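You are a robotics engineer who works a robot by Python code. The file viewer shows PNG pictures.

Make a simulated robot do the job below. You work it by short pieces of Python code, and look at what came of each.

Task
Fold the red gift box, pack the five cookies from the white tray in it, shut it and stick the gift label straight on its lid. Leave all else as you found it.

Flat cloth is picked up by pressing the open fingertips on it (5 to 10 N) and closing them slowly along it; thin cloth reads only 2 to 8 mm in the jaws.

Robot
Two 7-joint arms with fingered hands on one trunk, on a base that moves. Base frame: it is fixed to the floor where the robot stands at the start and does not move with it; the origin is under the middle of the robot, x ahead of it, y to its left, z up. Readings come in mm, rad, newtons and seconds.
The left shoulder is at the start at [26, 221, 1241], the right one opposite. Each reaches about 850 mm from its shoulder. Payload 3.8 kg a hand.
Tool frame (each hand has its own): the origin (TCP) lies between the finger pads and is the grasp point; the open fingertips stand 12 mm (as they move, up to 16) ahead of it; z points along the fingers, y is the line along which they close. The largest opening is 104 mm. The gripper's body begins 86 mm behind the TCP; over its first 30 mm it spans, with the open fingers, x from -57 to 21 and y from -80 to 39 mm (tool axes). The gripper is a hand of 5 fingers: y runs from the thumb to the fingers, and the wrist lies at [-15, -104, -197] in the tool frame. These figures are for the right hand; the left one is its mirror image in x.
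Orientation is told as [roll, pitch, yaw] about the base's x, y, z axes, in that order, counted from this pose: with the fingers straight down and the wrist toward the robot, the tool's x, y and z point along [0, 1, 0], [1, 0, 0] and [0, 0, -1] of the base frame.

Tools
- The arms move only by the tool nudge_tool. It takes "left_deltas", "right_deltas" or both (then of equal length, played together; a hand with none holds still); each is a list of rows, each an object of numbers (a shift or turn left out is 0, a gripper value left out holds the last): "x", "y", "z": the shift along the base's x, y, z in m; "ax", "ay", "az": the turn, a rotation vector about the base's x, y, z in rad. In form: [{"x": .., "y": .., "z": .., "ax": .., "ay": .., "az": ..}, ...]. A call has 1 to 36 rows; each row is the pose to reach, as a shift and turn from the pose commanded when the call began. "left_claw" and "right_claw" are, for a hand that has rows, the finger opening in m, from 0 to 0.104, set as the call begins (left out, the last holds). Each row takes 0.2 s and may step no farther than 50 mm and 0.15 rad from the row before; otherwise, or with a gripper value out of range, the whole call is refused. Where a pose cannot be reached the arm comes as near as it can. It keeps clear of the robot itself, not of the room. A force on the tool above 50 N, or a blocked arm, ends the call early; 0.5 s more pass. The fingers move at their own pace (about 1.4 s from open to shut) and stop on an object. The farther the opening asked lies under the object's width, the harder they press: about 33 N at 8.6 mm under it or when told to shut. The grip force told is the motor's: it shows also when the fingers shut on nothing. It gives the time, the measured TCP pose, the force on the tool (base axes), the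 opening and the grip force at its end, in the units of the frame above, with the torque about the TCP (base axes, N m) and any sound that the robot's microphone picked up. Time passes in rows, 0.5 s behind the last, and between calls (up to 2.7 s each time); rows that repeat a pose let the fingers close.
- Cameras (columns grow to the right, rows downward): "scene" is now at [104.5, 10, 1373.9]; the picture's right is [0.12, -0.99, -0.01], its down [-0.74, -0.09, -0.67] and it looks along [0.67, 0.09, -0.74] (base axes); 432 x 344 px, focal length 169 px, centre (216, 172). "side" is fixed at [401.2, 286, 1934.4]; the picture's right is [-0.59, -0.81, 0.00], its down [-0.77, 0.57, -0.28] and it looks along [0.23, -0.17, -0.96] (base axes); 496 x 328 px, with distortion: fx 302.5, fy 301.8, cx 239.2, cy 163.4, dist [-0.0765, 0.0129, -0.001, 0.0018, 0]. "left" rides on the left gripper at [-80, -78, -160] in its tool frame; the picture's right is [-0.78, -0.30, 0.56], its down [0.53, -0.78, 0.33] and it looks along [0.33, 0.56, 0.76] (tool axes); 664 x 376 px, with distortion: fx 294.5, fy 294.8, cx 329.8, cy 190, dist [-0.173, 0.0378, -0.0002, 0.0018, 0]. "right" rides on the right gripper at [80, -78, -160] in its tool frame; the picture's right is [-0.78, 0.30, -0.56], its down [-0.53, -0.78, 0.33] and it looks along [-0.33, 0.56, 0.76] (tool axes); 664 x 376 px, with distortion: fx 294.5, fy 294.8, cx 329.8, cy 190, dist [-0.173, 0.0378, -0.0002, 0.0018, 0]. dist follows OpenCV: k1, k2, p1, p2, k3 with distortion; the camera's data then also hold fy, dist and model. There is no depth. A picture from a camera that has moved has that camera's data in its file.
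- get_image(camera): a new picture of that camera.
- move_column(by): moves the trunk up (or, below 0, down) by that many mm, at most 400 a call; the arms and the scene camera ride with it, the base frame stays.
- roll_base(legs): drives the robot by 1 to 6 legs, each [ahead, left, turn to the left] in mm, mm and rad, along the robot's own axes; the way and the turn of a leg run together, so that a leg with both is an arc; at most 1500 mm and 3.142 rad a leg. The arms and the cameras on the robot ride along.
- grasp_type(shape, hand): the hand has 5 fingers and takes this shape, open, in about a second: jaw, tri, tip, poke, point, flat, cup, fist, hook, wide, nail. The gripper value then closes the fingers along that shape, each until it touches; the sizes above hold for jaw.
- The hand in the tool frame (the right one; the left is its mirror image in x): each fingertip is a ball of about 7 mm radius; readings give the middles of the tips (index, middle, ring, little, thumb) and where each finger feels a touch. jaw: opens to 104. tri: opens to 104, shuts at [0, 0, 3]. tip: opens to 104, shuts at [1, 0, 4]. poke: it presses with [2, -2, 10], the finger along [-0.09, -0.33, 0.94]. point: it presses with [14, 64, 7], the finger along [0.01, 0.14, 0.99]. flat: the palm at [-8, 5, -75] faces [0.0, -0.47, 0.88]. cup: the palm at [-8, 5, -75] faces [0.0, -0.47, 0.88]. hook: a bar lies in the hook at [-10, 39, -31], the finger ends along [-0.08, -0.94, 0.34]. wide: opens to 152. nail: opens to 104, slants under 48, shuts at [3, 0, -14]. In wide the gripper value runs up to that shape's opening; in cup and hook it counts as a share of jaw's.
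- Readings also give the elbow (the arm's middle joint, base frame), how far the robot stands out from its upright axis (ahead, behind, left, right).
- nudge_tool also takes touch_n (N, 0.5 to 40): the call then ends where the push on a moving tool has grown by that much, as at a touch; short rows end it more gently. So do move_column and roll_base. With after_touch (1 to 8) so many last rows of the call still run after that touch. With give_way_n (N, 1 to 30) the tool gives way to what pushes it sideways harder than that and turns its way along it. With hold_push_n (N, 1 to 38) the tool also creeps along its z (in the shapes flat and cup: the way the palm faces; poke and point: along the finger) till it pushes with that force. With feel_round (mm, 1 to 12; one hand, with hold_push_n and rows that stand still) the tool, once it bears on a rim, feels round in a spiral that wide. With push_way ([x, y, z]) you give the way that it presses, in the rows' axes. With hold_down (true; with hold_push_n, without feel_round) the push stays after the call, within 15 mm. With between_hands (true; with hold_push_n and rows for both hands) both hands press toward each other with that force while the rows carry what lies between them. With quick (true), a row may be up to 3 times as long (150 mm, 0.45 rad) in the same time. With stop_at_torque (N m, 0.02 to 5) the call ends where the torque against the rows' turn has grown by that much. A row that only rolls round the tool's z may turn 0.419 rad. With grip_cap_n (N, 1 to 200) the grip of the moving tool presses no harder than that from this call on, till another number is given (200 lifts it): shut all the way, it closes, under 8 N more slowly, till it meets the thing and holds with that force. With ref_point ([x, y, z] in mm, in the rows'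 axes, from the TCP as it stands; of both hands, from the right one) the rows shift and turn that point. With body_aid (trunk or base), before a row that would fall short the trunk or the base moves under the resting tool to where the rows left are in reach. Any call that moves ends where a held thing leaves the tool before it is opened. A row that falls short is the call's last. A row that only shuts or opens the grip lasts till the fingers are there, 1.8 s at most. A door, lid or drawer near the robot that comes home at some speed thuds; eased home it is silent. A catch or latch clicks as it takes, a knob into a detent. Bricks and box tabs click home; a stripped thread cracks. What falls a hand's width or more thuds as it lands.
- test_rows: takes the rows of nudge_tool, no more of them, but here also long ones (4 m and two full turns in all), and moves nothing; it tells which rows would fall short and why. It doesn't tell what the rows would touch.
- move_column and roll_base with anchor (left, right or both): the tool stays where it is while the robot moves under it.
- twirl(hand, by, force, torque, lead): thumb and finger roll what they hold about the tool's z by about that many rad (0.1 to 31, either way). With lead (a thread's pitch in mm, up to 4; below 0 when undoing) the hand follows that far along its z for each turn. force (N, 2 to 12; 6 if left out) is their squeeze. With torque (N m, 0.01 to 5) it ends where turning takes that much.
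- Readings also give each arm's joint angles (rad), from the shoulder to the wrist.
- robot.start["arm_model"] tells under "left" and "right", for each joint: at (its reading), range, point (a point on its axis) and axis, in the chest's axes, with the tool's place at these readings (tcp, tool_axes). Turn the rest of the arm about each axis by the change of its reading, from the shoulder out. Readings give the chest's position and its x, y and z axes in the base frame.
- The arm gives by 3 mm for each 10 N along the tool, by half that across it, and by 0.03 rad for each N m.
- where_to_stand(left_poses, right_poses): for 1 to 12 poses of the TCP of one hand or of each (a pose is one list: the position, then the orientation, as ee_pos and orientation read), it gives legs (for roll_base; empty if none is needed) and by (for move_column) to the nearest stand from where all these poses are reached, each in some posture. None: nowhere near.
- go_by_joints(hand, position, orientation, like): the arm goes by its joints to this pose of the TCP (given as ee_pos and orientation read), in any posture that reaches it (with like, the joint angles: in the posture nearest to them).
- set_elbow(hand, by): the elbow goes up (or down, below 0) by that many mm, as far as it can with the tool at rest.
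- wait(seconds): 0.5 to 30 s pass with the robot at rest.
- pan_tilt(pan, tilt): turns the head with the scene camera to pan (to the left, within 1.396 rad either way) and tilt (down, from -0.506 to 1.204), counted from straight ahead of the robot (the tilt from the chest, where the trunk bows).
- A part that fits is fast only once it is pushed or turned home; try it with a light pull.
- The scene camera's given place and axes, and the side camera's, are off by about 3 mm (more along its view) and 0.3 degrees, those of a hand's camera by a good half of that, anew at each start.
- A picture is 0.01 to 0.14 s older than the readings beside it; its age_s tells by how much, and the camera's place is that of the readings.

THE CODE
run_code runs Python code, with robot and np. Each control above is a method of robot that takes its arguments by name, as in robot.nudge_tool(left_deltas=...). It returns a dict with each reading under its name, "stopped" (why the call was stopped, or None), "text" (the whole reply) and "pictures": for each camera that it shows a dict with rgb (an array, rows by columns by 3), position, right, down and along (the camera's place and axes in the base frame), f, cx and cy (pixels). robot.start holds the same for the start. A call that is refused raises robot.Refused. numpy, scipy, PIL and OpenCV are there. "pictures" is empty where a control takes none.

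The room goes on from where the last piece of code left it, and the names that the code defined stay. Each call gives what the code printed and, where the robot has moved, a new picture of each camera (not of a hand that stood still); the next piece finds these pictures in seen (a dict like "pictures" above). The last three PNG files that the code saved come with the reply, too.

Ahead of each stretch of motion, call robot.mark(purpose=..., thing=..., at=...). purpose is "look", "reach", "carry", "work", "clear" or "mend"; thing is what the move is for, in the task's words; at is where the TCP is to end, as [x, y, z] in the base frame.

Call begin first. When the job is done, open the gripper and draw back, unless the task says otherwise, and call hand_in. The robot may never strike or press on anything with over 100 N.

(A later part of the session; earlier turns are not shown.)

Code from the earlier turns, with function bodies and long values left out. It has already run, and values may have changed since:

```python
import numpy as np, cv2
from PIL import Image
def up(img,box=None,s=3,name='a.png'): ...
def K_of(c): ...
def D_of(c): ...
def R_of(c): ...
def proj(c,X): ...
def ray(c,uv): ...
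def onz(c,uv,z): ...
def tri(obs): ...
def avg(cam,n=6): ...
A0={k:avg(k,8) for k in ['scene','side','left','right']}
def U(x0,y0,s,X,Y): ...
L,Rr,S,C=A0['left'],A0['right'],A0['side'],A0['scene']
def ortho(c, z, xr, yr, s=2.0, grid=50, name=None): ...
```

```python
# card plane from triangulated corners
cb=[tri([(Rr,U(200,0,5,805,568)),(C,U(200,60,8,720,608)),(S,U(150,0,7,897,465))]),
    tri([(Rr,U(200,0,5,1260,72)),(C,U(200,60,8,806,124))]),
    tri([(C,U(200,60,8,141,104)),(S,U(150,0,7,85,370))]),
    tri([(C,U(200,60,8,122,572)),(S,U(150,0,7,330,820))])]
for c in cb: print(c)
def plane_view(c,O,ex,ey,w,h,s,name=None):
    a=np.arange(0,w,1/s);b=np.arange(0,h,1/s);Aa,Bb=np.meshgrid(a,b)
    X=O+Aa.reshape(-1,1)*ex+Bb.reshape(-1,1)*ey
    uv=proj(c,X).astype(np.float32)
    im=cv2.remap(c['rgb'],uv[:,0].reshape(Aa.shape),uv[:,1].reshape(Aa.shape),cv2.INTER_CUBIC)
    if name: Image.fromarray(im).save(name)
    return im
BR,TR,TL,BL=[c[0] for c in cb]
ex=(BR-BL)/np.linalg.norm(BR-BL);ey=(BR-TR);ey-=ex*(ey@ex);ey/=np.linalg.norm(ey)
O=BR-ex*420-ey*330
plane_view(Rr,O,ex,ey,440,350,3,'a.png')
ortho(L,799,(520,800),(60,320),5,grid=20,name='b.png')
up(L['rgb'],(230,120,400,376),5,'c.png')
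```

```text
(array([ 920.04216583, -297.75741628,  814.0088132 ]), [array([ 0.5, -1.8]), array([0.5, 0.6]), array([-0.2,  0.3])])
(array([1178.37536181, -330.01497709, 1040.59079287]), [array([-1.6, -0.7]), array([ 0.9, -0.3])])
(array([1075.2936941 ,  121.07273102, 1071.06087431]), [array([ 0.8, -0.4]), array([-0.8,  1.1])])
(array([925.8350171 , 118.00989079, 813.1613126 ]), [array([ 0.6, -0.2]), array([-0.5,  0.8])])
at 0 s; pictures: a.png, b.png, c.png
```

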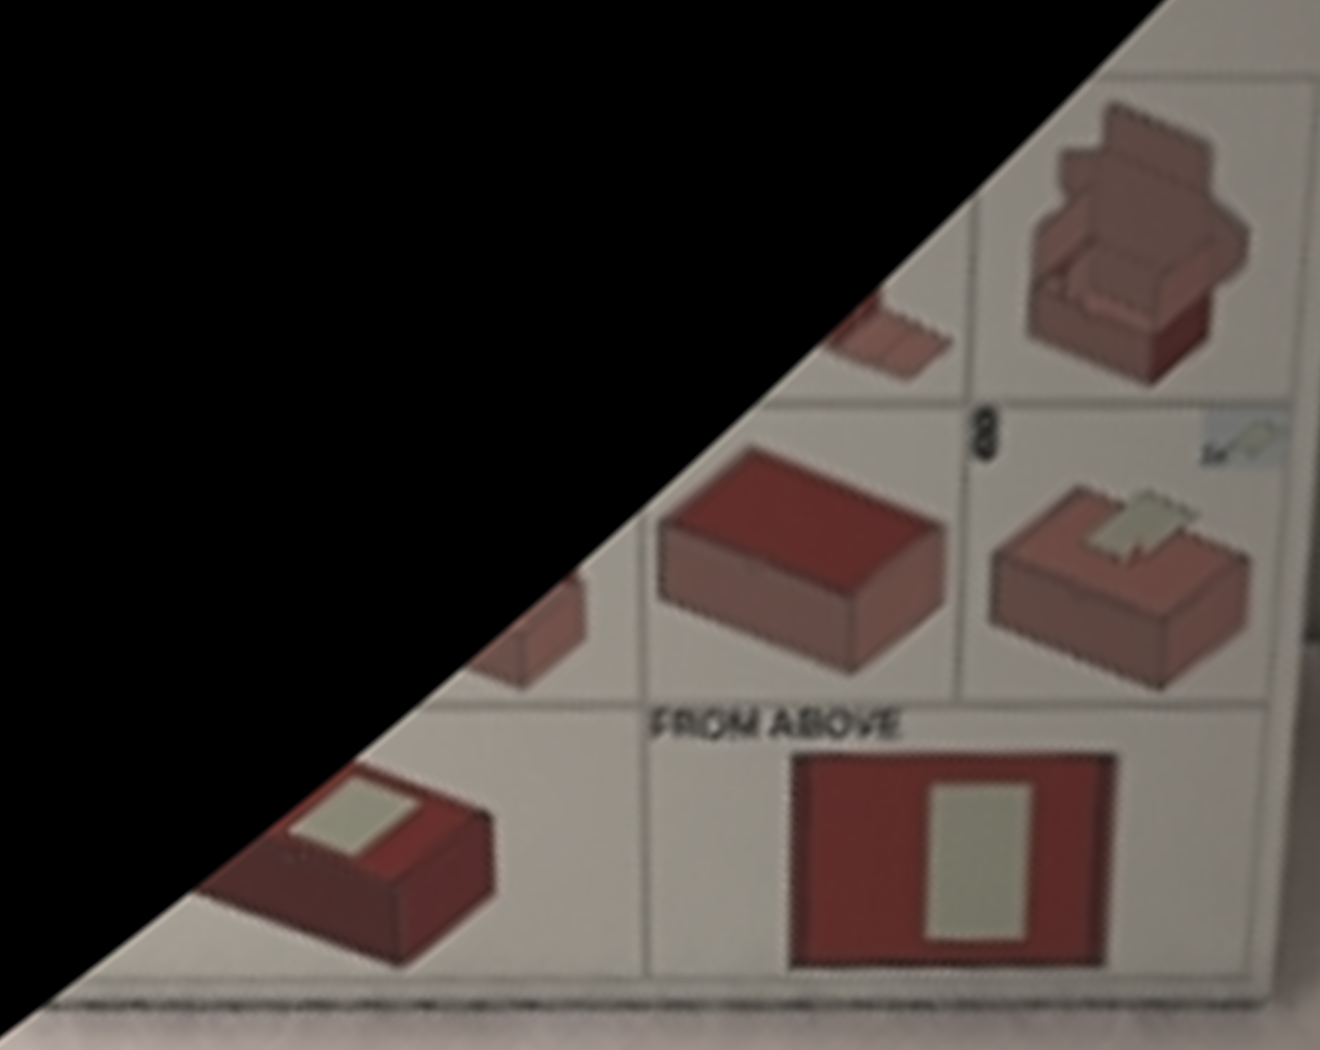

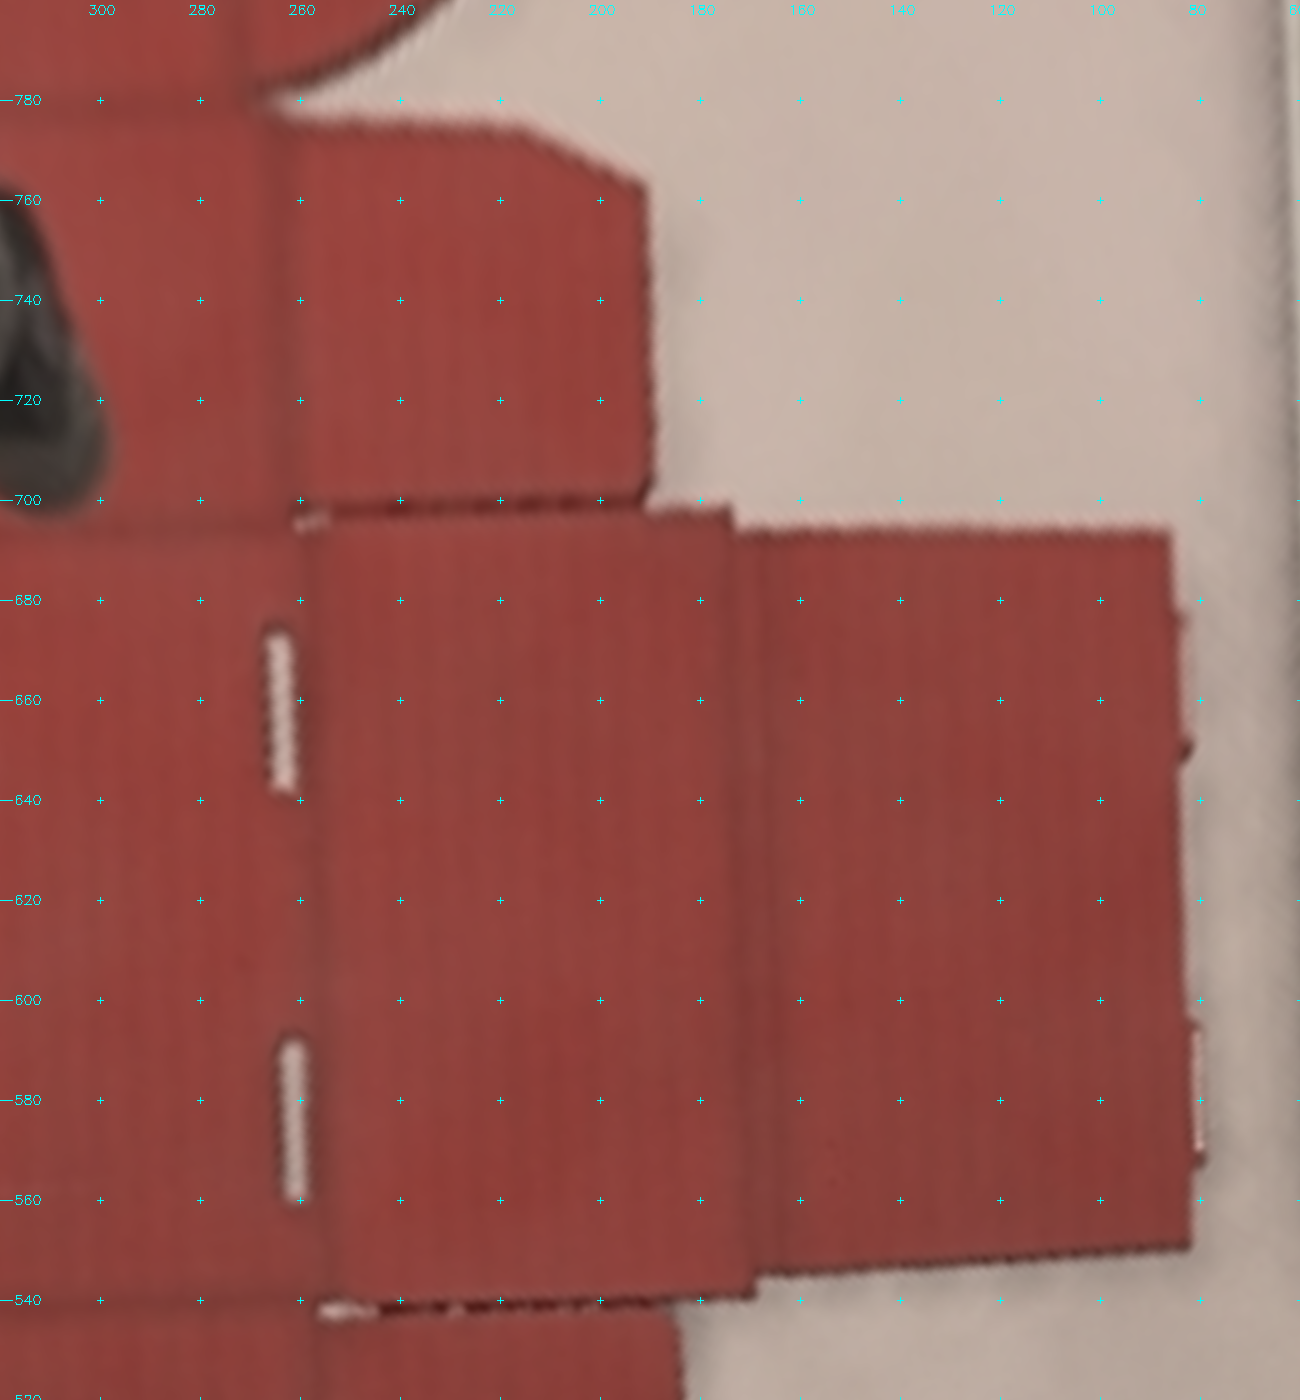

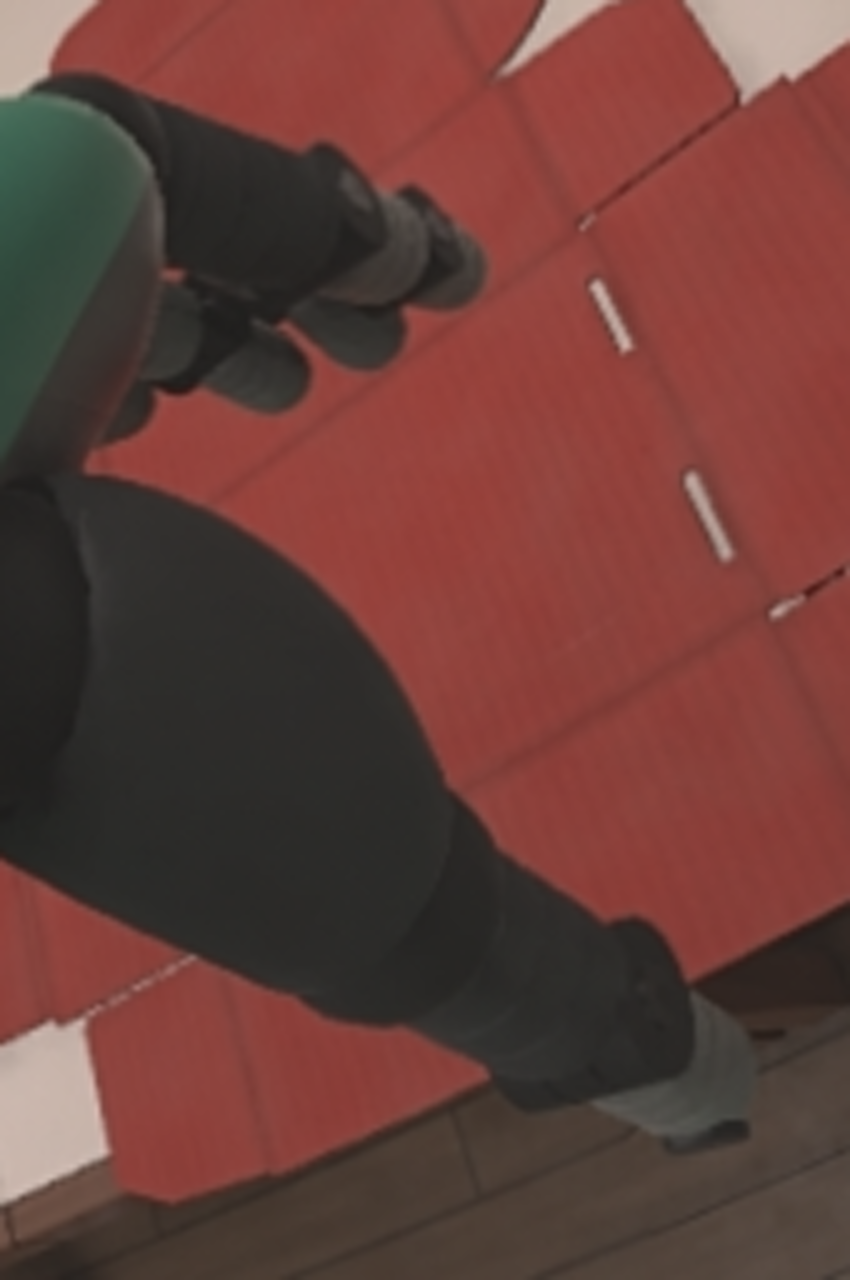

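```python
import time
up(cv2.convertScaleAbs(C['rgb'],alpha=2.0),(0,150,432,344),3,'a.png')
up(cv2.convertScaleAbs(S['rgb'],alpha=1.8),(200,150,496,328),4,'b.png')
print('legs',onz(C,[(152,241),(285,252),(62,225)],0))
for z in (100,200,300): print(z,onz(C,[(205,292)],z),onz(S,[(281,268)],z))
print('edge',onz(S,[U(90,100,5,250,998),U(90,100,5,998,412)],797))
print(onz(Rr,[U(90,10,4,0,617),U(90,10,4,895,1105)],797))
print([m for m in dir(robot) if not m.startswith('_')])
```

```text
legs [[ 537.10501989  590.66932458    0.        ]
 [ 579.4466234  -455.12820252    0.        ]
 [ 574.69822465 1412.5964128     0.        ]]
100 [[245.60034477 104.67221659 100.        ]] [[180.72172662 147.89472873 100.        ]]
200 [[234.52409508  97.24053305 200.        ]] [[192.74082133 155.42336323 200.        ]]
300 [[223.44784539  89.80884951 300.        ]] [[204.75991604 162.95199773 300.        ]]
edge [[473.06328686 671.56633598 797.        ]
 [495.41355182 -21.91537085 797.        ]]
[[ 493.85363796   48.93096518  797.        ]
 [ 505.02837822 -336.64507595  797.        ]]
['Refused', 'start']
at 0 s; pictures: a.png, b.png
```

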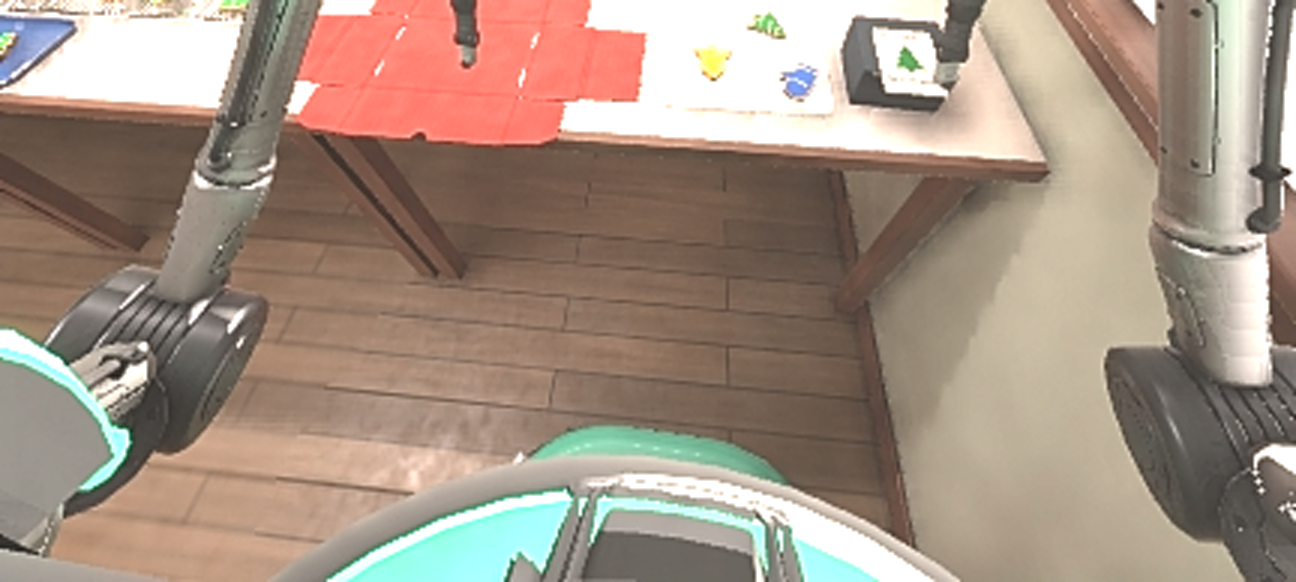

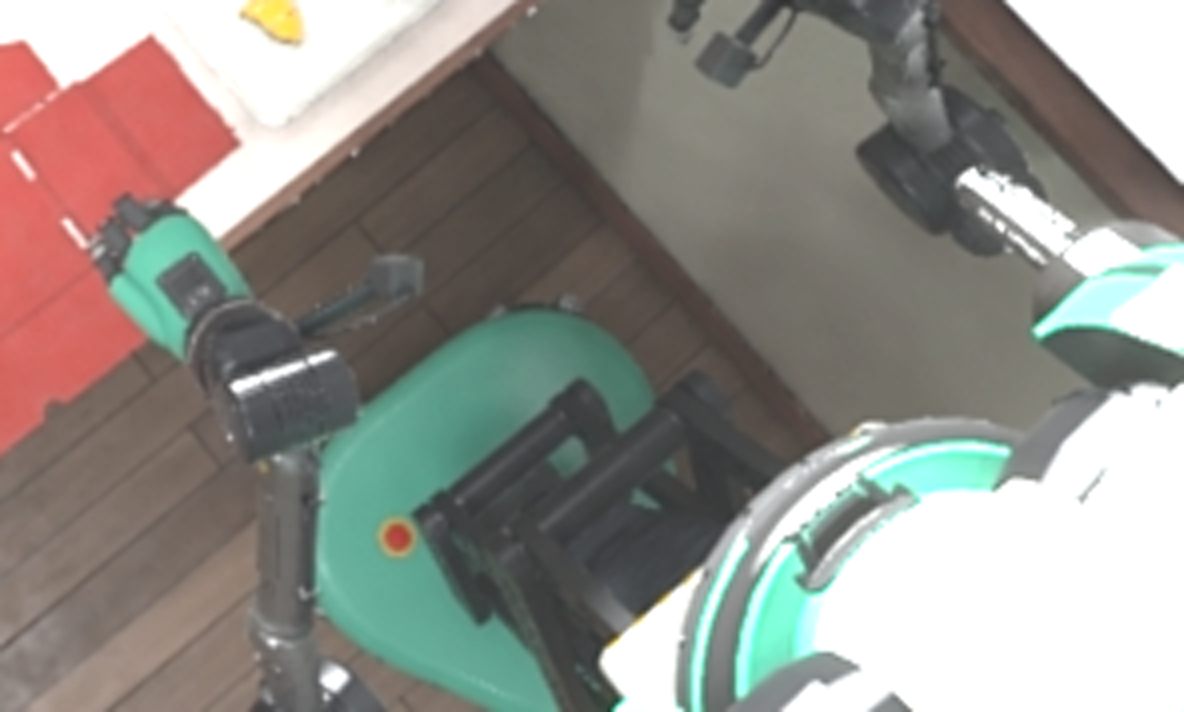

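```python
from scipy.spatial.transform import Rotation as Rot, Slerp
from scipy.optimize import least_squares
AM=robot.start['arm_model']
R0=np.array([[0,1,0],[1,0,0],[0,0,-1.]]).T   # columns: tool x,y,z in base
def Rrpy(rpy): return Rot.from_euler('xyz',rpy).as_matrix()@R0
def rpy_of(R): return Rot.from_matrix(R@R0.T).as_euler('xyz')
def rv(a): return Rot.from_rotvec(a).as_matrix()
d2r=np.pi/180
def Rh(yaw=0,pitch=0,roll=0):
    # pitch>0: fingers point ahead (to the finger side); roll>0: fingers point to the left of the heading; then yaw
    return rv([0,0,yaw*d2r])@rv([roll*d2r,0,0])@rv([0,-pitch*d2r,0])@R0
def fk(side,q,chest):
    m=AM[side];Rc,pc=chest
    R=np.eye(3);t=np.zeros(3);pts=[]
    for i in range(7):
        p=np.array(m['point'][i]);a=np.array(m['axis'][i])
        pts.append(pc+Rc@(R@p+t))
        Ri=rv(a/np.linalg.norm(a)*(q[i]-m['at'][i]));ti=p-Ri@p
        t=R@ti+t;R=R@Ri
    return pc+Rc@(R@np.array(m['tcp'])+t),Rc@R@np.array(m['tool_axes']).T,pts
def chest_of(r): return (np.array(r['chest axes']).T,np.array(r['chest position']))
CH0=chest_of(robot.start)
for s in('left','right'):
    p,R,pts=fk(s,robot.start[s+'_joint angles'],CH0);print(p,rpy_of(R),np.round(pts))
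def ik(side,p,R,chest,q0=None):
    m=AM[side];rg=np.array(m['range']);mid=rg.mean(1);hw=(rg[:,1]-rg[:,0])/2
    q0=np.clip(np.array(m['at'] if q0 is None else q0),rg[:,0]+1e-3,rg[:,1]-1e-3)
    def f(q):
        pp,RR,_=fk(side,q,chest)
        return np.r_[pp-p,Rot.from_matrix(RR@R.T).as_rotvec()*200,0.5*((q-mid)/hw)**3,0.1*(q-q0)]
    r=least_squares(f,q0,bounds=(rg[:,0],rg[:,1]),max_nfev=100)
    return r.x,np.linalg.norm(r.fun[:6]),np.min(hw-abs(r.x-mid))
tests=[('right',(870,200,800),Rh(80,25)),('right',(870,200,800),Rh(45,25)),('right',(870,200,800),Rh(0,25)),
('left',(590,400,800),Rh(-20,35)),('left',(614,440,800),Rh(-90,20)),('right',(614,257,830),Rh(90,0)),('right',(470,300,800),Rh(0,15)),
('right',(614,257,980),Rh(90,0)),('right',(538,300,850),Rh(0,0)),('right',(830,0,805),Rh(0,0)),('right',(610,-150,805),Rh(0,0)),('right',(692,374,1120),Rh(0,0)),('right',(692,200,860),Rh(90,20))]
for dx,dz in[(120,0),(180,0),(220,0),(180,-80),(220,60)]:
    ch=(CH0[0],CH0[1]+[dx,374,dz]);print(dx,dz)
    for s,p,R in tests:
        q,e,mg=ik(s,np.array(p),R,ch);print('   ',s,p,np.round(rpy_of(R),2),'err %.1f margin %.2f'%(e,mg),np.round(q,2))
```

```text
[ 463.71717529  213.80791568 1032.68938597] [-0.00104724 -0.00037571  0.00065718] [[  27.  152. 1241.]
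 [  27.  221. 1241.]
 [  55.  258. 1167.]
 [ 149.  341. 1002.]
 [ 233.  310. 1065.]
 [ 359.  229. 1230.]
 [ 392.  229. 1186.]]
[ 445.82422536 -185.66146355 1078.04242007] [-1.70436857e-04  5.69891051e-05 -2.95616156e-04] [[  27. -152. 1241.]
 [  27. -221. 1241.]
 [  65. -252. 1169.]
 [ 182. -319. 1013.]
 [ 252. -284. 1089.]
 [ 341. -201. 1275.]
 [ 375. -201. 1231.]]
120 0
    right (870, 200, 800) [ 0.   -0.44  1.4 ] err 110.7 margin 0.16 [ 1.11  0.19 -0.58  0.19  1.75 -0.96 -1.91]
    right (870, 200, 800) [ 0.   -0.44  0.79] err 50.4 margin 0.16 [ 1.04  0.11 -0.14  0.19  1.47 -0.65 -1.68]
    right (870, 200, 800) [ 0.   -0.44  0.  ] err 3.6 margin 0.16 [ 1.02 -0.01 -0.44  0.19 -0.58 -0.11  1.02]
    left (590, 400, 800) [ 0.   -0.61 -0.35] err 0.0 margin 0.75 [-0.01  0.35 -0.65  1.75 -0.7  -0.39  1.  ]
    left (614, 440, 800) [ 0.   -0.35 -1.57] err 0.0 margin 0.73 [ 0.6   0.34 -0.54  1.07  1.54 -1.28 -1.53]
    right (614, 257, 830) [0.   0.   1.57] err 0.0 margin 0.72 [ 0.73  0.53 -0.78  1.31  1.4  -1.29 -1.19]
    right (470, 300, 800) [ 0.   -0.26  0.  ] err 0.0 margin 0.38 [-0.13  0.54 -0.83  2.14 -0.58 -1.12  1.12]
    right (614, 257, 980) [0.   0.   1.57] err 0.0 margin 0.58 [ 0.99  0.68 -0.84  1.54  1.58 -1.42 -0.93]
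    right (538, 300, 850) [0. 0. 0.] err 0.0 margin 0.45 [ 0.24  0.45 -0.74  2.06 -0.01 -1.43  0.84]
    right (830, 0, 805) [0. 0. 0.] err 20.6 margin 0.16 [ 1.12  0.28 -0.25  0.19  0.61 -0.59 -0.38]
    right (610, -150, 805) [0. 0. 0.] err 0.0 margin 0.98 [ 0.2   0.62  0.28  1.26  0.81 -1.02 -0.48]
    right (692, 374, 1120) [0. 0. 0.] err 0.0 margin 0.29 [ 1.31  0.22 -0.93  1.51  0.6  -1.72  0.89]
    right (692, 200, 860) [ 0.   -0.35  1.57] err 0.0 margin 0.41 [ 1.02  0.3  -0.43  0.45  1.51 -1.54 -1.79]
180 0
    right (870, 200, 800) [ 0.   -0.44  1.4 ] err 72.2 margin 0.16 [ 1.09  0.23 -0.74  0.19  1.93 -1.08 -1.93]
    right (870, 200, 800) [ 0.   -0.44  0.79] err 8.8 margin 0.16 [ 1.01  0.16 -0.22  0.19  1.58 -0.79 -1.71]
    right (870, 200, 800) [ 0.   -0.44  0.  ] err 0.0 margin 0.68 [ 0.66  0.28 -0.67  0.98 -0.21 -0.45  0.91]
    left (590, 400, 800) [ 0.   -0.61 -0.35] err 0.0 margin 0.62 [-0.19  0.4  -0.66  1.9  -0.88 -0.42  1.11]
    left (614, 440, 800) [ 0.   -0.35 -1.57] err 0.0 margin 0.78 [ 0.39  0.45 -0.51  1.4   1.52 -1.23 -1.42]
    right (614, 257, 830) [0.   0.   1.57] err 0.0 margin 0.76 [ 0.56  0.66 -0.74  1.61  1.37 -1.25 -1.07]
    right (470, 300, 800) [ 0.   -0.26  0.  ] err 0.0 margin 0.28 [-0.22  0.63 -0.93  2.23 -0.72 -1.17  1.25]
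    right (614, 257, 980) [0.   0.   1.57] err 0.0 margin 0.59 [ 0.82  0.79 -0.74  1.82  1.55 -1.41 -0.81]
    right (538, 300, 850) [0. 0. 0.] err 0.0 margin 0.28 [ 0.02  0.43 -0.7   2.23 -0.16 -1.46  0.81]
    right (830, 0, 805) [0. 0. 0.] err 0.0 margin 0.75 [ 0.77  0.4  -0.2   0.79  0.55 -0.85 -0.2 ]
    right (610, -150, 805) [0. 0. 0.] err 0.0 margin 0.98 [-0.06  0.62  0.41  1.48  0.88 -1.03 -0.45]
    right (692, 374, 1120) [0. 0. 0.] err 0.0 margin 0.21 [ 1.34  0.33 -1.04  1.77  0.72 -1.8   1.08]
    right (692, 200, 860) [ 0.   -0.35  1.57] err 0.0 margin 0.56 [ 0.69  0.53 -0.49  1.07  1.69 -1.45 -1.55]
220 0
    right (870, 200, 800) [ 0.   -0.44  1.4 ] err 47.6 margin 0.16 [ 1.06  0.23 -0.53  0.19  1.73 -1.19 -1.94]
    right (870, 200, 800) [ 0.   -0.44  0.79] err 0.0 margin 0.62 [ 0.69  0.22 -0.14  0.73  1.36 -0.85 -1.41]
    right (870, 200, 800) [ 0.   -0.44  0.  ] err 0.0 margin 0.74 [ 0.5   0.33 -0.59  1.23 -0.23 -0.53  0.86]
    left (590, 400, 800) [ 0.   -0.61 -0.35] err 0.0 margin 0.54 [-0.23  0.5  -0.75  1.97 -1.05 -0.51  1.31]
    left (614, 440, 800) [ 0.   -0.35 -1.57] err 0.0 margin 0.81 [ 0.26  0.51 -0.49  1.57  1.51 -1.19 -1.37]
    right (614, 257, 830) [0.   0.   1.57] err 0.0 margin 0.74 [ 0.46  0.75 -0.72  1.78  1.35 -1.21 -1.01]
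    right (470, 300, 800) [ 0.   -0.26  0.  ] err 0.0 margin 0.24 [-0.27  0.69 -1.02  2.28 -0.83 -1.22  1.34]
    right (614, 257, 980) [0.   0.   1.57] err 0.0 margin 0.52 [ 0.68  0.84 -0.65  1.99  1.52 -1.42 -0.74]
    right (538, 300, 850) [0. 0. 0.] err 0.0 margin 0.18 [-0.08  0.48 -0.74  2.33 -0.24 -1.47  0.86]
    right (830, 0, 805) [0. 0. 0.] err 0.0 margin 0.92 [ 0.57  0.51 -0.24  1.09  0.6  -0.91 -0.06]
    right (610, -150, 805) [0. 0. 0.] err 0.0 margin 0.91 [-0.18  0.54  0.54  1.6   0.88 -1.08 -0.51]
    right (692, 374, 1120) [0. 0. 0.] err 0.0 margin 0.23 [ 1.46  0.43 -1.18  1.92  0.87 -1.78  1.26]
    right (692, 200, 860) [ 0.   -0.35  1.57] err 0.0 margin 0.60 [ 0.52  0.62 -0.44  1.31  1.71 -1.41 -1.48]
180 -80
    right (870, 200, 800) [ 0.   -0.44  1.4 ] err 50.8 margin 0.16 [ 1.19  0.22 -0.39  0.19  1.55 -1.24 -1.82]
    right (870, 200, 800) [ 0.   -0.44  0.79] err 0.0 margin 0.64 [ 0.85  0.24 -0.19  0.74  1.29 -0.9  -1.23]
    right (870, 200, 800) [ 0.   -0.44  0.  ] err 0.0 margin 0.70 [ 0.62  0.3  -0.51  1.26 -0.03 -0.67  0.61]
    left (590, 400, 800) [ 0.   -0.61 -0.35] err 0.0 margin 0.36 [-0.14  0.49 -0.68  2.15 -0.58 -0.62  0.87]
    left (614, 440, 800) [ 0.   -0.35 -1.57] err 0.0 margin 0.75 [ 0.44  0.56 -0.52  1.61  1.57 -1.26 -1.2 ]
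    right (614, 257, 830) [0.   0.   1.57] err 0.0 margin 0.65 [ 0.66  0.73 -0.71  1.75  1.44 -1.35 -0.92]
    right (470, 300, 800) [ 0.   -0.26  0.  ] err 0.0 margin 0.04 [-0.26  0.59 -0.86  2.47 -0.65 -1.32  1.03]
    right (614, 257, 980) [0.   0.   1.57] err 0.0 margin 0.53 [ 1.04  0.83 -0.79  1.84  1.69 -1.48 -0.7 ]
    right (538, 300, 850) [0. 0. 0.] err 0.0 margin 0.13 [ 0.34  0.57 -0.83  2.38  0.08 -1.72  0.98]
    right (830, 0, 805) [0. 0. 0.] err 0.0 margin 0.91 [ 0.77  0.5  -0.26  1.04  0.59 -1.06 -0.06]
    right (610, -150, 805) [0. 0. 0.] err 0.0 margin 0.80 [-0.07  0.69  0.49  1.65  0.9  -1.2  -0.34]
    right (692, 374, 1120) [0. 0. 0.] err 0.0 margin 0.28 [ 1.71  0.38 -1.22  1.67  1.06 -1.73  1.16]
    right (692, 200, 860) [ 0.   -0.35  1.57] err 0.0 margin 0.54 [ 0.75  0.64 -0.52  1.26  1.78 -1.47 -1.36]
220 60
    right (870, 200, 800) [ 0.   -0.44  1.4 ] err 68.0 margin 0.16 [ 0.99  0.22 -0.66  0.19  1.88 -1.07 -2.02]
    right (870, 200, 800) [ 0.   -0.44  0.79] err 7.8 margin 0.16 [ 0.9   0.16 -0.28  0.19  1.76 -0.77 -1.87]
    right (870, 200, 800) [ 0.   -0.44  0.  ] err 0.0 margin 0.66 [ 0.53  0.26 -0.63  0.96 -0.48 -0.37  1.11]
    left (590, 400, 800) [ 0.   -0.61 -0.35] err 0.0 margin 0.76 [-0.28  0.36 -0.66  1.74 -1.43 -0.35  1.61]
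    left (614, 440, 800) [ 0.   -0.35 -1.57] err 0.0 margin 0.82 [ 0.26  0.41 -0.48  1.36  1.49 -1.18 -1.55]
    right (614, 257, 830) [0.   0.   1.57] err 0.0 margin 0.84 [ 0.38  0.65 -0.7   1.62  1.29 -1.17 -1.14]
    right (470, 300, 800) [ 0.   -0.26  0.  ] err 0.0 margin 0.45 [-0.23  0.65 -1.06  2.07 -0.89 -1.12  1.48]
    right (614, 257, 980) [0.   0.   1.57] err 0.0 margin 0.58 [ 0.51  0.76 -0.58  1.93  1.39 -1.4  -0.85]
    right (538, 300, 850) [0. 0. 0.] err 0.0 margin 0.34 [-0.11  0.5  -0.77  2.18 -0.29 -1.29  0.93]
    right (830, 0, 805) [0. 0. 0.] err 0.0 margin 0.82 [ 0.61  0.43 -0.22  0.85  0.6  -0.75 -0.18]
    right (610, -150, 805) [0. 0. 0.] err 0.0 margin 0.90 [-0.13  0.5   0.48  1.43  0.89 -0.94 -0.62]
    right (692, 374, 1120) [0. 0. 0.] err 0.0 margin 0.24 [ 1.22  0.41 -1.13  1.95  0.66 -1.77  1.21]
    right (692, 200, 860) [ 0.   -0.35  1.57] err 0.0 margin 0.60 [ 0.52  0.52 -0.43  1.12  1.65 -1.4  -1.64]
at 0 s; pictures: none, as the robot has not moved
```

```python
from scipy.interpolate import PchipInterpolator
np.set_printoptions(precision=2,suppress=True,linewidth=170)
ST=dict(robot.start); CMD={}
def meas(s): return np.array(ST[s+'_ee_pos'],float),Rrpy(ST[s+'_orientation'])
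def upd(r,resync=()):
    for k,v in r.items():
        if k!='pictures': ST[k]=v
    for s in resync: CMD[s]=meas(s)
    return r
for s in('left','right'): CMD[s]=meas(s)
def tips(s):
    p,R=meas(s);return p+np.array(ST[s+'_fingertips'])@R.T
def brief(r,sides=('left','right')):
    print('t',r.get('clock'),'stopped:',r.get('stopped'))
    for s in sides:
        print(' ',s,'pos',np.array(ST[s+'_ee_pos']),'rpy',np.round(ST[s+'_orientation'],3).tolist(),'F',ST[s+'_ft_force'],'M',ST[s+'_moment'],'w',ST[s+'_grip_width'],'g',ST[s+'_grasp_force'],'cmd-meas',CMD[s][0]-meas(s)[0])
    for ln in r['text'].split('\n'):
        if not any(ln.startswith(a) for a in('clock','left_ee','right_ee','left_or','right_or','left_ft','right_ft','left_mom','right_mom','left_gr','right_gr','left_sh','right_sh','left_fingertips','right_fingertips','left_joint','right_joint','left_el','right_el','trunk tr','robot x','stands','chest','head pan')) and ln.strip(): print('   |',ln)
def curve(start,wps,v,w):
    ps=[start[0]]+[np.array(a[0],float) for a in wps];Rs=[start[1]]
    for a in wps: Rs.append(Rs[-1] if a[1] is None else a[1])
    t=[0]
    for i in range(1,len(ps)):
        vi=wps[i-1][2] if len(wps[i-1])>2 else v
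        t.append(t[-1]+max(np.linalg.norm(ps[i]-ps[i-1])/vi,Rot.from_matrix(Rs[i]@Rs[i-1].T).magnitude()/w,1e-3))
    t=np.array(t);f=PchipInterpolator(t,np.array(ps));sl=Slerp(t,Rot.from_matrix(Rs))
    return t[-1],lambda s:(f(min(s,1)*t[-1]),sl(min(s,1)*t[-1]).as_matrix())
def ease(n,e=0.25):
    x=(np.arange(n)+.5)/n;vv=np.minimum(1,np.minimum(x,1-x)/e*0.7+0.3) if e>0 else np.ones(n)
    return np.cumsum(vv)/vv.sum()
def torows(s,poses):
    p0,Rr0=CMD[s];out=[]
    for p,R in poses:
        d=(p-p0)/1000;a=Rot.from_matrix(R@Rr0.T).as_rotvec()
        out.append(dict(x=float(d[0]),y=float(d[1]),z=float(d[2]),ax=float(a[0]),ay=float(a[1]),az=float(a[2])))
    return out
def okstep(s,poses):
    q=[CMD[s]]+list(poses)
    return all(np.linalg.norm(a[0]-b[0])<49 and Rot.from_matrix(a[1]@b[1].T).magnitude()<0.147 for a,b in zip(q,q[1:]))
def plan(left=None,right=None,v=32,w=0.11,e=0.25,n=None,hold=0):
    cs={s:curve(CMD[s],wp,v,w) for s,wp in(('left',left),('right',right)) if wp}
    if n is None: n=max(1,int(np.ceil(max(c[0] for c in cs.values())*(1+0.7*e))))
    while True:
        ps={s:[c[1](x) for x in ease(n,e)] for s,c in cs.items()}
        if all(okstep(s,ps[s]) for s in ps): break
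        n+=1
    return {s:p+[p[-1]]*hold for s,p in ps.items()}
def test(ps):
    n=len(next(iter(ps.values())));print('rows',n)
    r=robot.test_rows(**{s+'_deltas':torows(s,p[:36]) for s,p in ps.items()});print(r['text'][:900])
LAST={}
def run(ps,lc=None,rc=None,quiet=False,**kw):
    n=len(next(iter(ps.values())))
    k=int(np.ceil(n/36));m=int(np.ceil(n/k))
    for i in range(0,n,m):
        a={s+'_deltas':torows(s,p[i:i+m]) for s,p in ps.items()}
        if lc is not None: a['left_claw']=lc/1000
        if rc is not None: a['right_claw']=rc/1000
        r=robot.nudge_tool(**a,**kw);upd(r)
        for s in ps:
            if r['stopped'] or 'hold_push_n' in kw or 'give_way_n' in kw: CMD[s]=meas(s)
            else: CMD[s]=ps[s][i:i+m][-1]
        LAST.update(r['pictures'])
        if r['stopped']: break
    if not quiet: brief(r,list(ps))
    return r
def go(left=None,right=None,v=32,w=0.11,e=0.25,n=None,hold=0,**kw): return run(plan(left,right,v,w,e,n,hold),**kw)
robot.mark(purpose='reach',thing='red gift box',at=[667,558,1031])
r=upd(robot.roll_base(legs=[[204,345,0]]),('left','right'));print(r['text'])
```

```text
clock: 3.2
left_ee_pos: [664.7, 572.3, 1032.6]
left_orientation: [0.001, 0.0, 0.01]
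left_ft_force: [-0.2, -0.1, 0.3]
left_moment: [-0.01, -0.01, 0.0]
left_grip_width: 103.8
left_grasp_force: 0.1
left_shape: jaw
left_fingertips: [[-5.2, 57.9, 2.5], [11.0, 59.2, 4.3], [28.2, 60.0, 0.3], [42.6, 56.7, -19.2], [0.3, -58.2, 1.6]]
left_joint angles: [0.421, 0.436, -0.154, 2.21, 0.38, -1.822, 0.386]
left_elbow: [349.4, 693.3, 1000.7]
right_ee_pos: [651.9, 171.6, 1077.4]
right_orientation: [0.001, -0.001, 0.012]
right_ft_force: [0.6, 0.6, 0.1]
right_moment: [0.02, 0.0, 0.01]
right_grip_width: 103.9
right_grasp_force: 0.1
right_shape: jaw
right_fingertips: [[5.8, 57.6, 3.4], [-10.8, 59.7, 4.4], [-28.3, 59.8, -0.9], [-43.3, 57.2, -19.5], [0.1, -58.6, 2.3]]
right_joint angles: [0.546, 0.365, -0.206, 2.269, 0.354, -2.009, 0.428]
right_elbow: [388.6, 35.9, 1012.2]
trunk travel left (down, up): [-314.0, 142.0]
robot x, y, heading: [203.8, 349.5, 0.011]
stands out: [539.0, 378.0, 409.0, 386.0]
chest position: [190.9, 352.5, 1242.9]
chest axes: [[0.9984, 0.0099, -0.0549], [-0.0099, 1.0, 0.0006], [0.0549, 0.0, 0.9985]]
head pan, tilt: [0.122, 0.78]
at 3 s; pictures: scene, right, left, side
```

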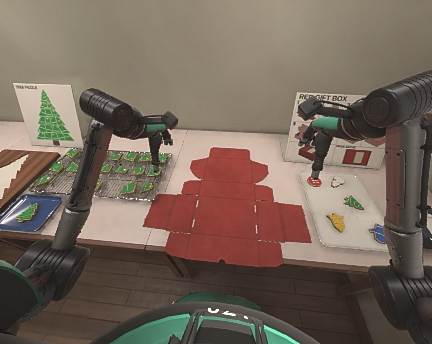

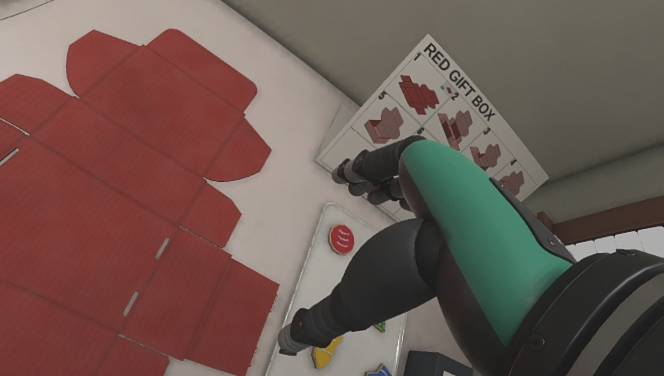

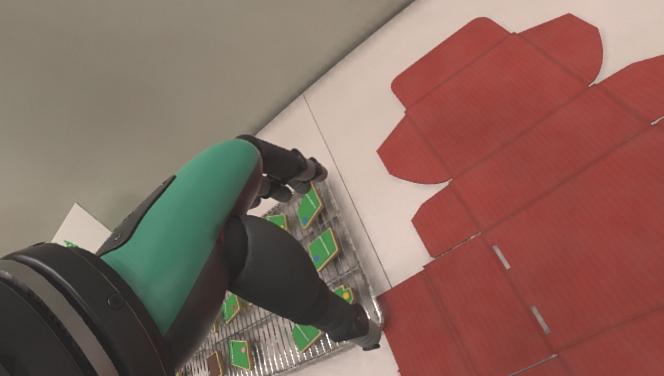

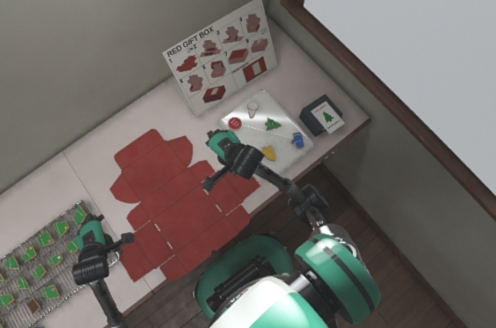

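```python
A1={k:avg(k,8) for k in ['scene','side','left','right']}
ortho(A1['left'],799,(520,1030),(180,680),2.5,name='a.png')
ortho(A1['right'],799,(520,1030),(60,560),2.5,name='b.png')
up(cv2.convertScaleAbs(A1['right']['rgb'],alpha=1.4),(320,20,560,220),5,'c.png')
```

```text
at 3 s; pictures: a.png, b.png, c.png
```

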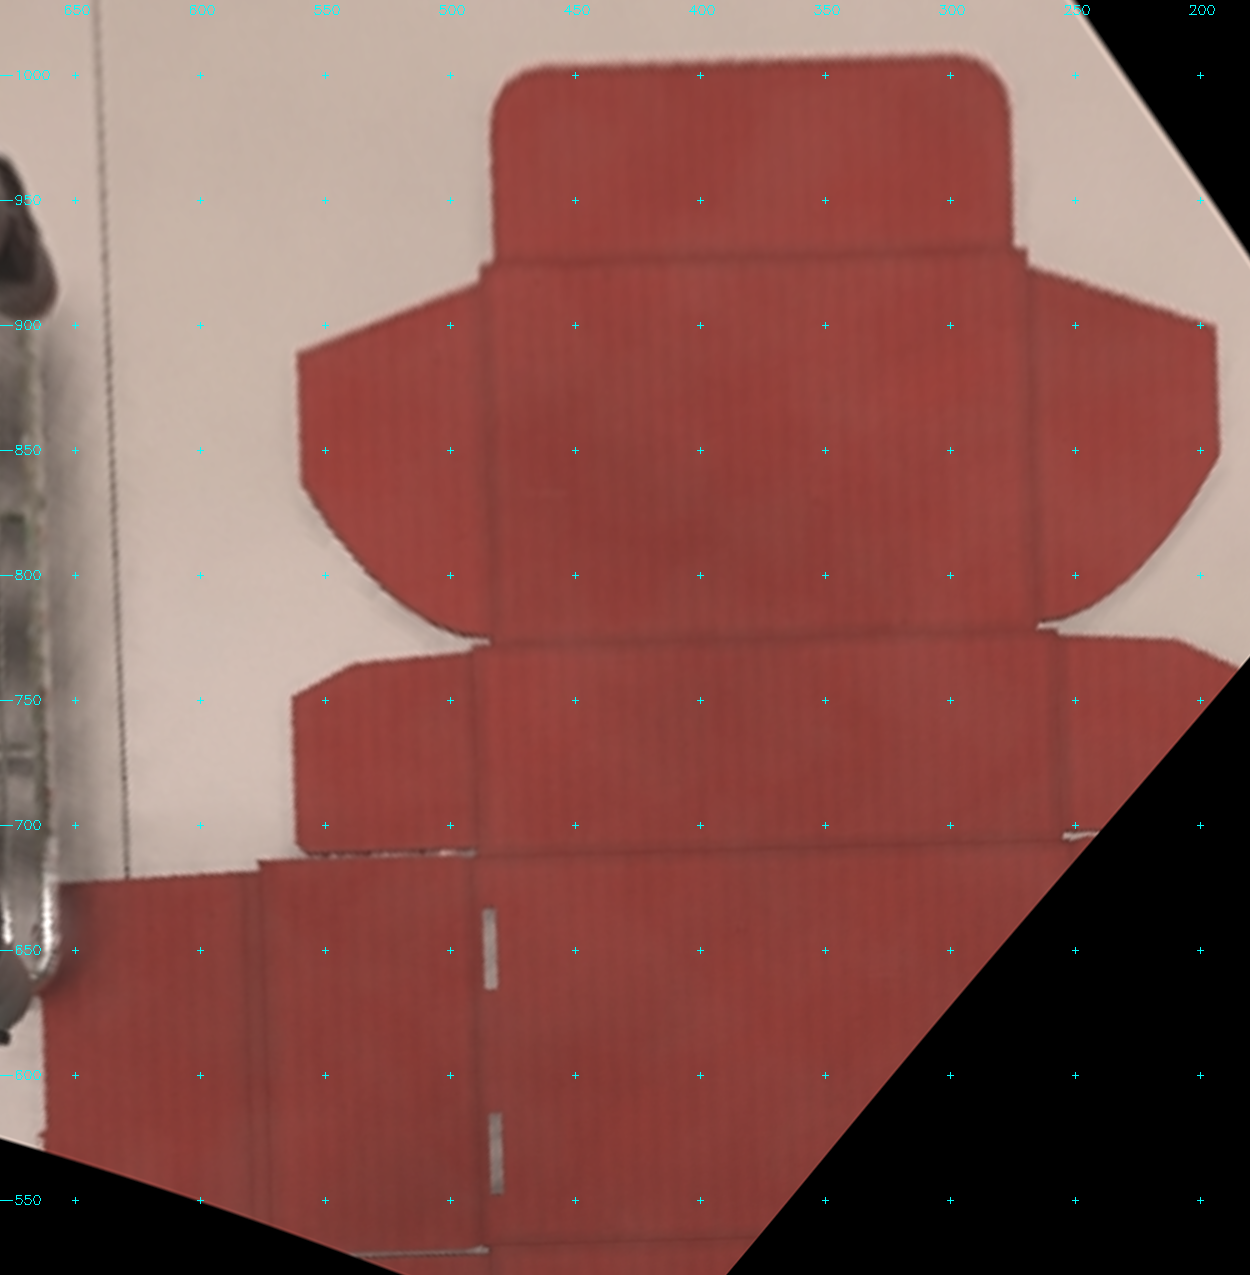

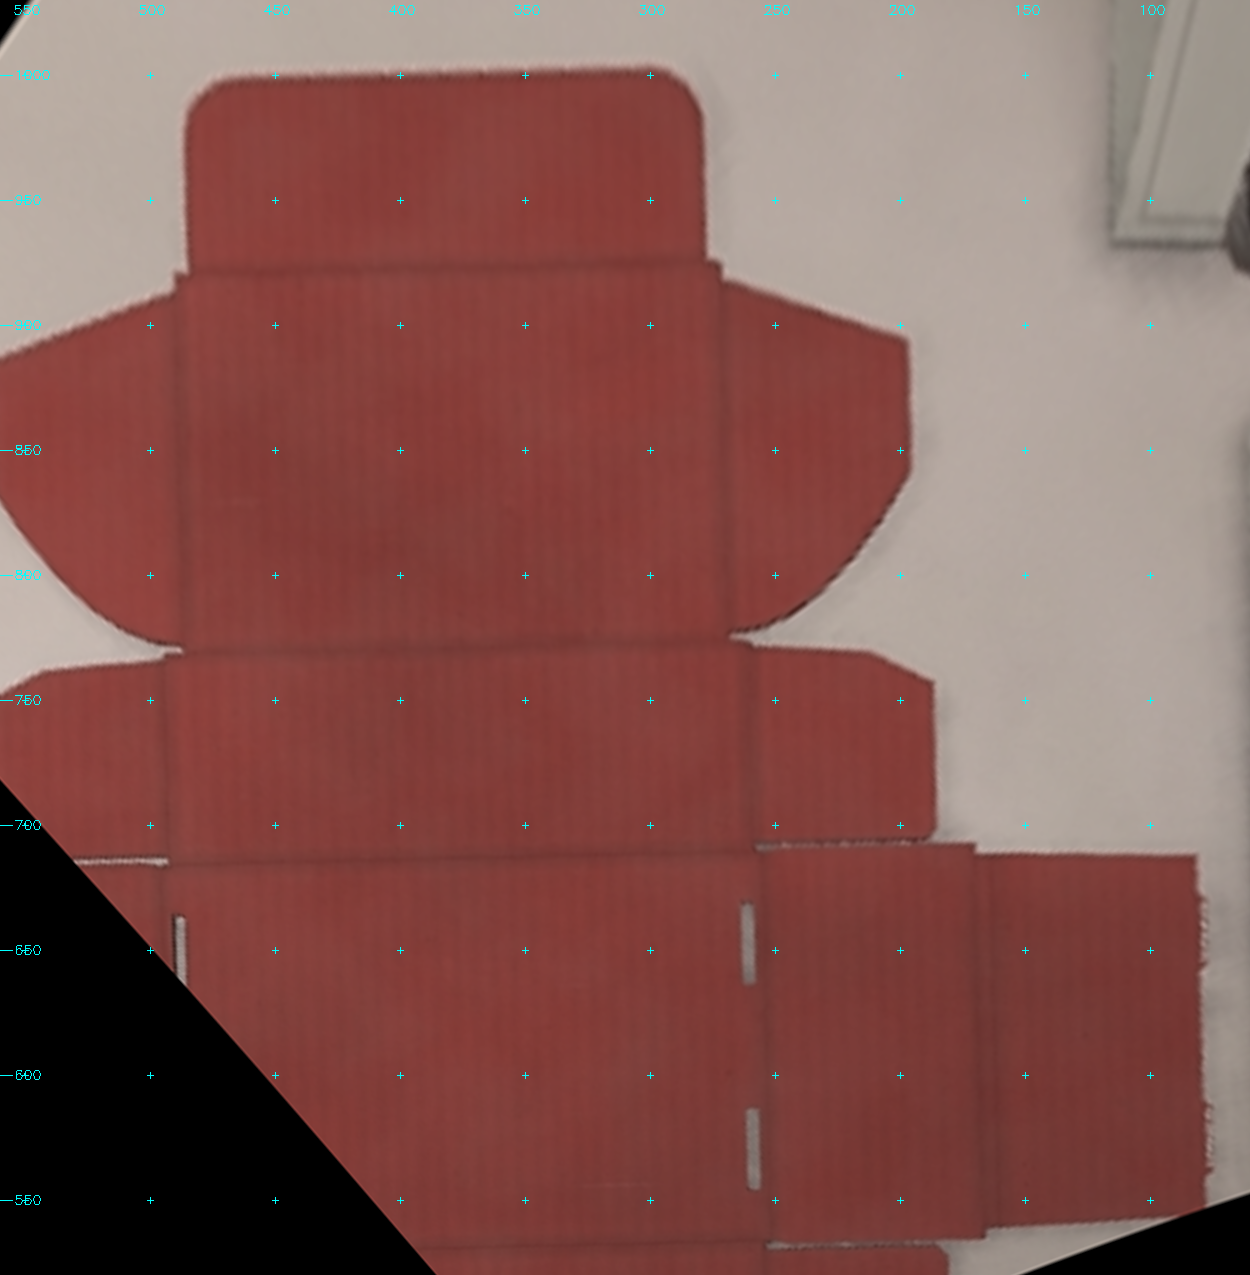

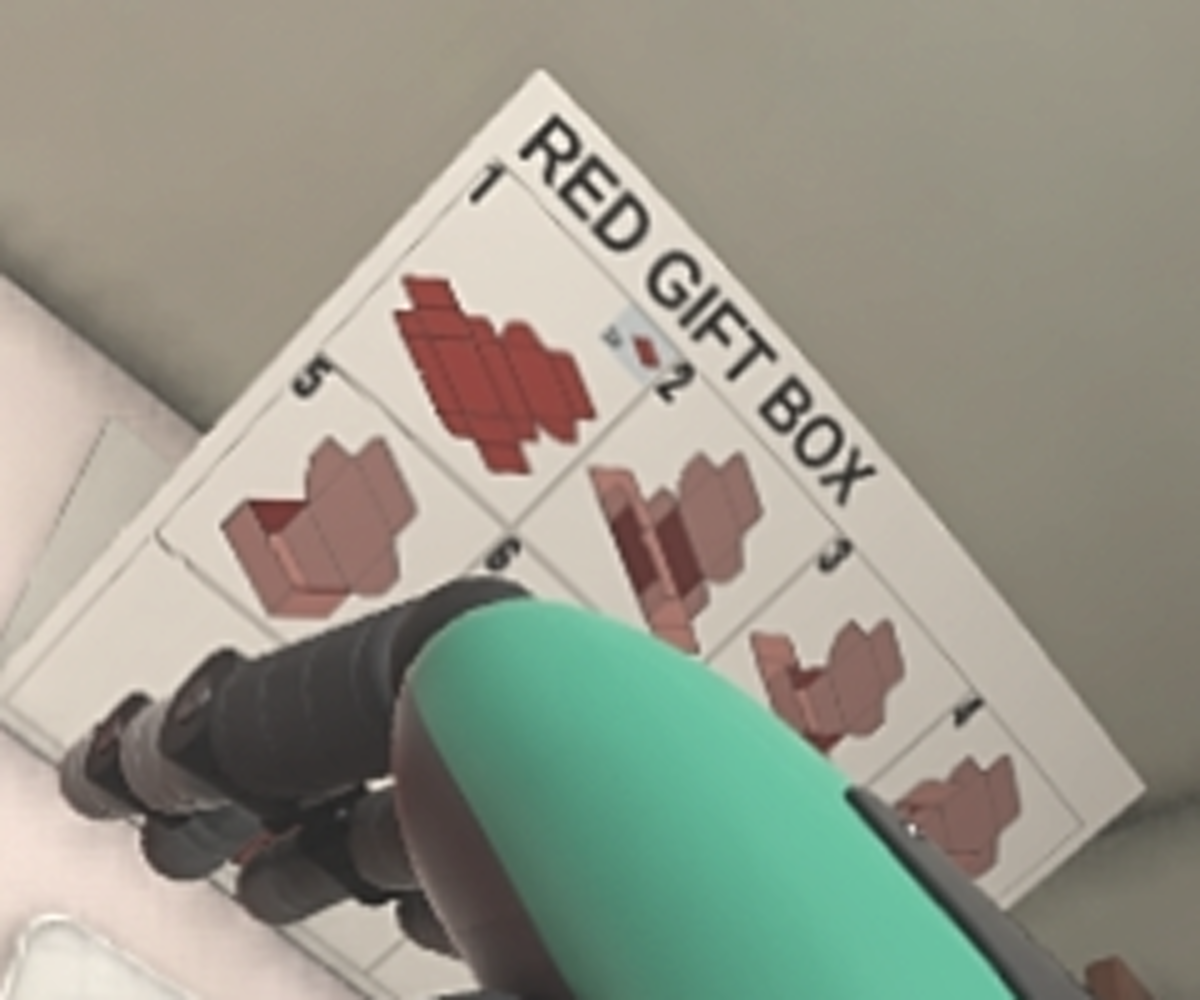

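```python
robot.mark(purpose='reach',thing='red gift box',at=[652,172,1077])
r=upd(robot.grasp_type(shape='flat',hand='right'));print(r['text'])
for z in (500,600,700,800,900): print(z,onz(S,[(334,281),(373,255),(307,280),(347,248)],z).round().tolist())
```

```text
clock: 4.1
left_ee_pos: [664.8, 572.8, 1032.3]
left_orientation: [0.001, 0.0, 0.01]
left_ft_force: [-0.6, 0.1, 0.2]
left_moment: [0.01, 0.02, 0.02]
left_grip_width: 103.8
left_grasp_force: 0.0
left_shape: jaw
left_fingertips: [[-5.2, 57.9, 2.5], [11.0, 59.2, 4.3], [28.2, 60.0, 0.3], [42.6, 56.7, -19.2], [0.3, -58.2, 1.6]]
left_joint angles: [0.421, 0.436, -0.154, 2.21, 0.38, -1.822, 0.386]
left_elbow: [349.4, 693.3, 1000.7]
right_ee_pos: [652.3, 171.9, 1077.5]
right_orientation: [0.001, -0.001, 0.012]
right_ft_force: [0.6, -0.8, -0.4]
right_moment: [0.02, -0.02, -0.03]
right_grip_width: 0.0
right_grasp_force: 0.1
right_shape: flat
right_fingertips: [[11.6, 93.8, -22.1], [-10.9, 101.9, -15.9], [-33.1, 93.9, -20.6], [-52.6, 70.7, -30.1], [46.9, 51.5, -44.5]]
right_joint angles: [0.548, 0.365, -0.206, 2.269, 0.354, -2.009, 0.428]
right_elbow: [388.6, 35.9, 1012.2]
trunk travel left (down, up): [-314.0, 142.0]
robot x, y, heading: [203.7, 349.4, 0.011]
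stands out: [557.0, 378.0, 410.0, 385.0]
chest position: [190.6, 351.9, 1242.3]
chest axes: [[0.9984, 0.0099, -0.0552], [-0.0099, 1.0, -0.0001], [0.0552, 0.0007, 0.9985]]
head pan, tilt: [0.122, 0.78]
500 [[40.0, 21.0, 500.0], [17.0, -199.0, 500.0], [118.0, 116.0, 500.0], [115.0, -122.0, 500.0]]
600 [[66.0, 40.0, 600.0], [44.0, -165.0, 600.0], [137.0, 128.0, 600.0], [135.0, -94.0, 600.0]]
700 [[91.0, 58.0, 700.0], [71.0, -131.0, 700.0], [157.0, 140.0, 700.0], [155.0, -65.0, 700.0]]
800 [[116.0, 76.0, 800.0], [98.0, -98.0, 800.0], [177.0, 152.0, 800.0], [175.0, -37.0, 800.0]]
900 [[141.0, 95.0, 900.0], [124.0, -64.0, 900.0], [197.0, 164.0, 900.0], [195.0, -8.0, 900.0]]
at 4 s; pictures: scene, right, side
```

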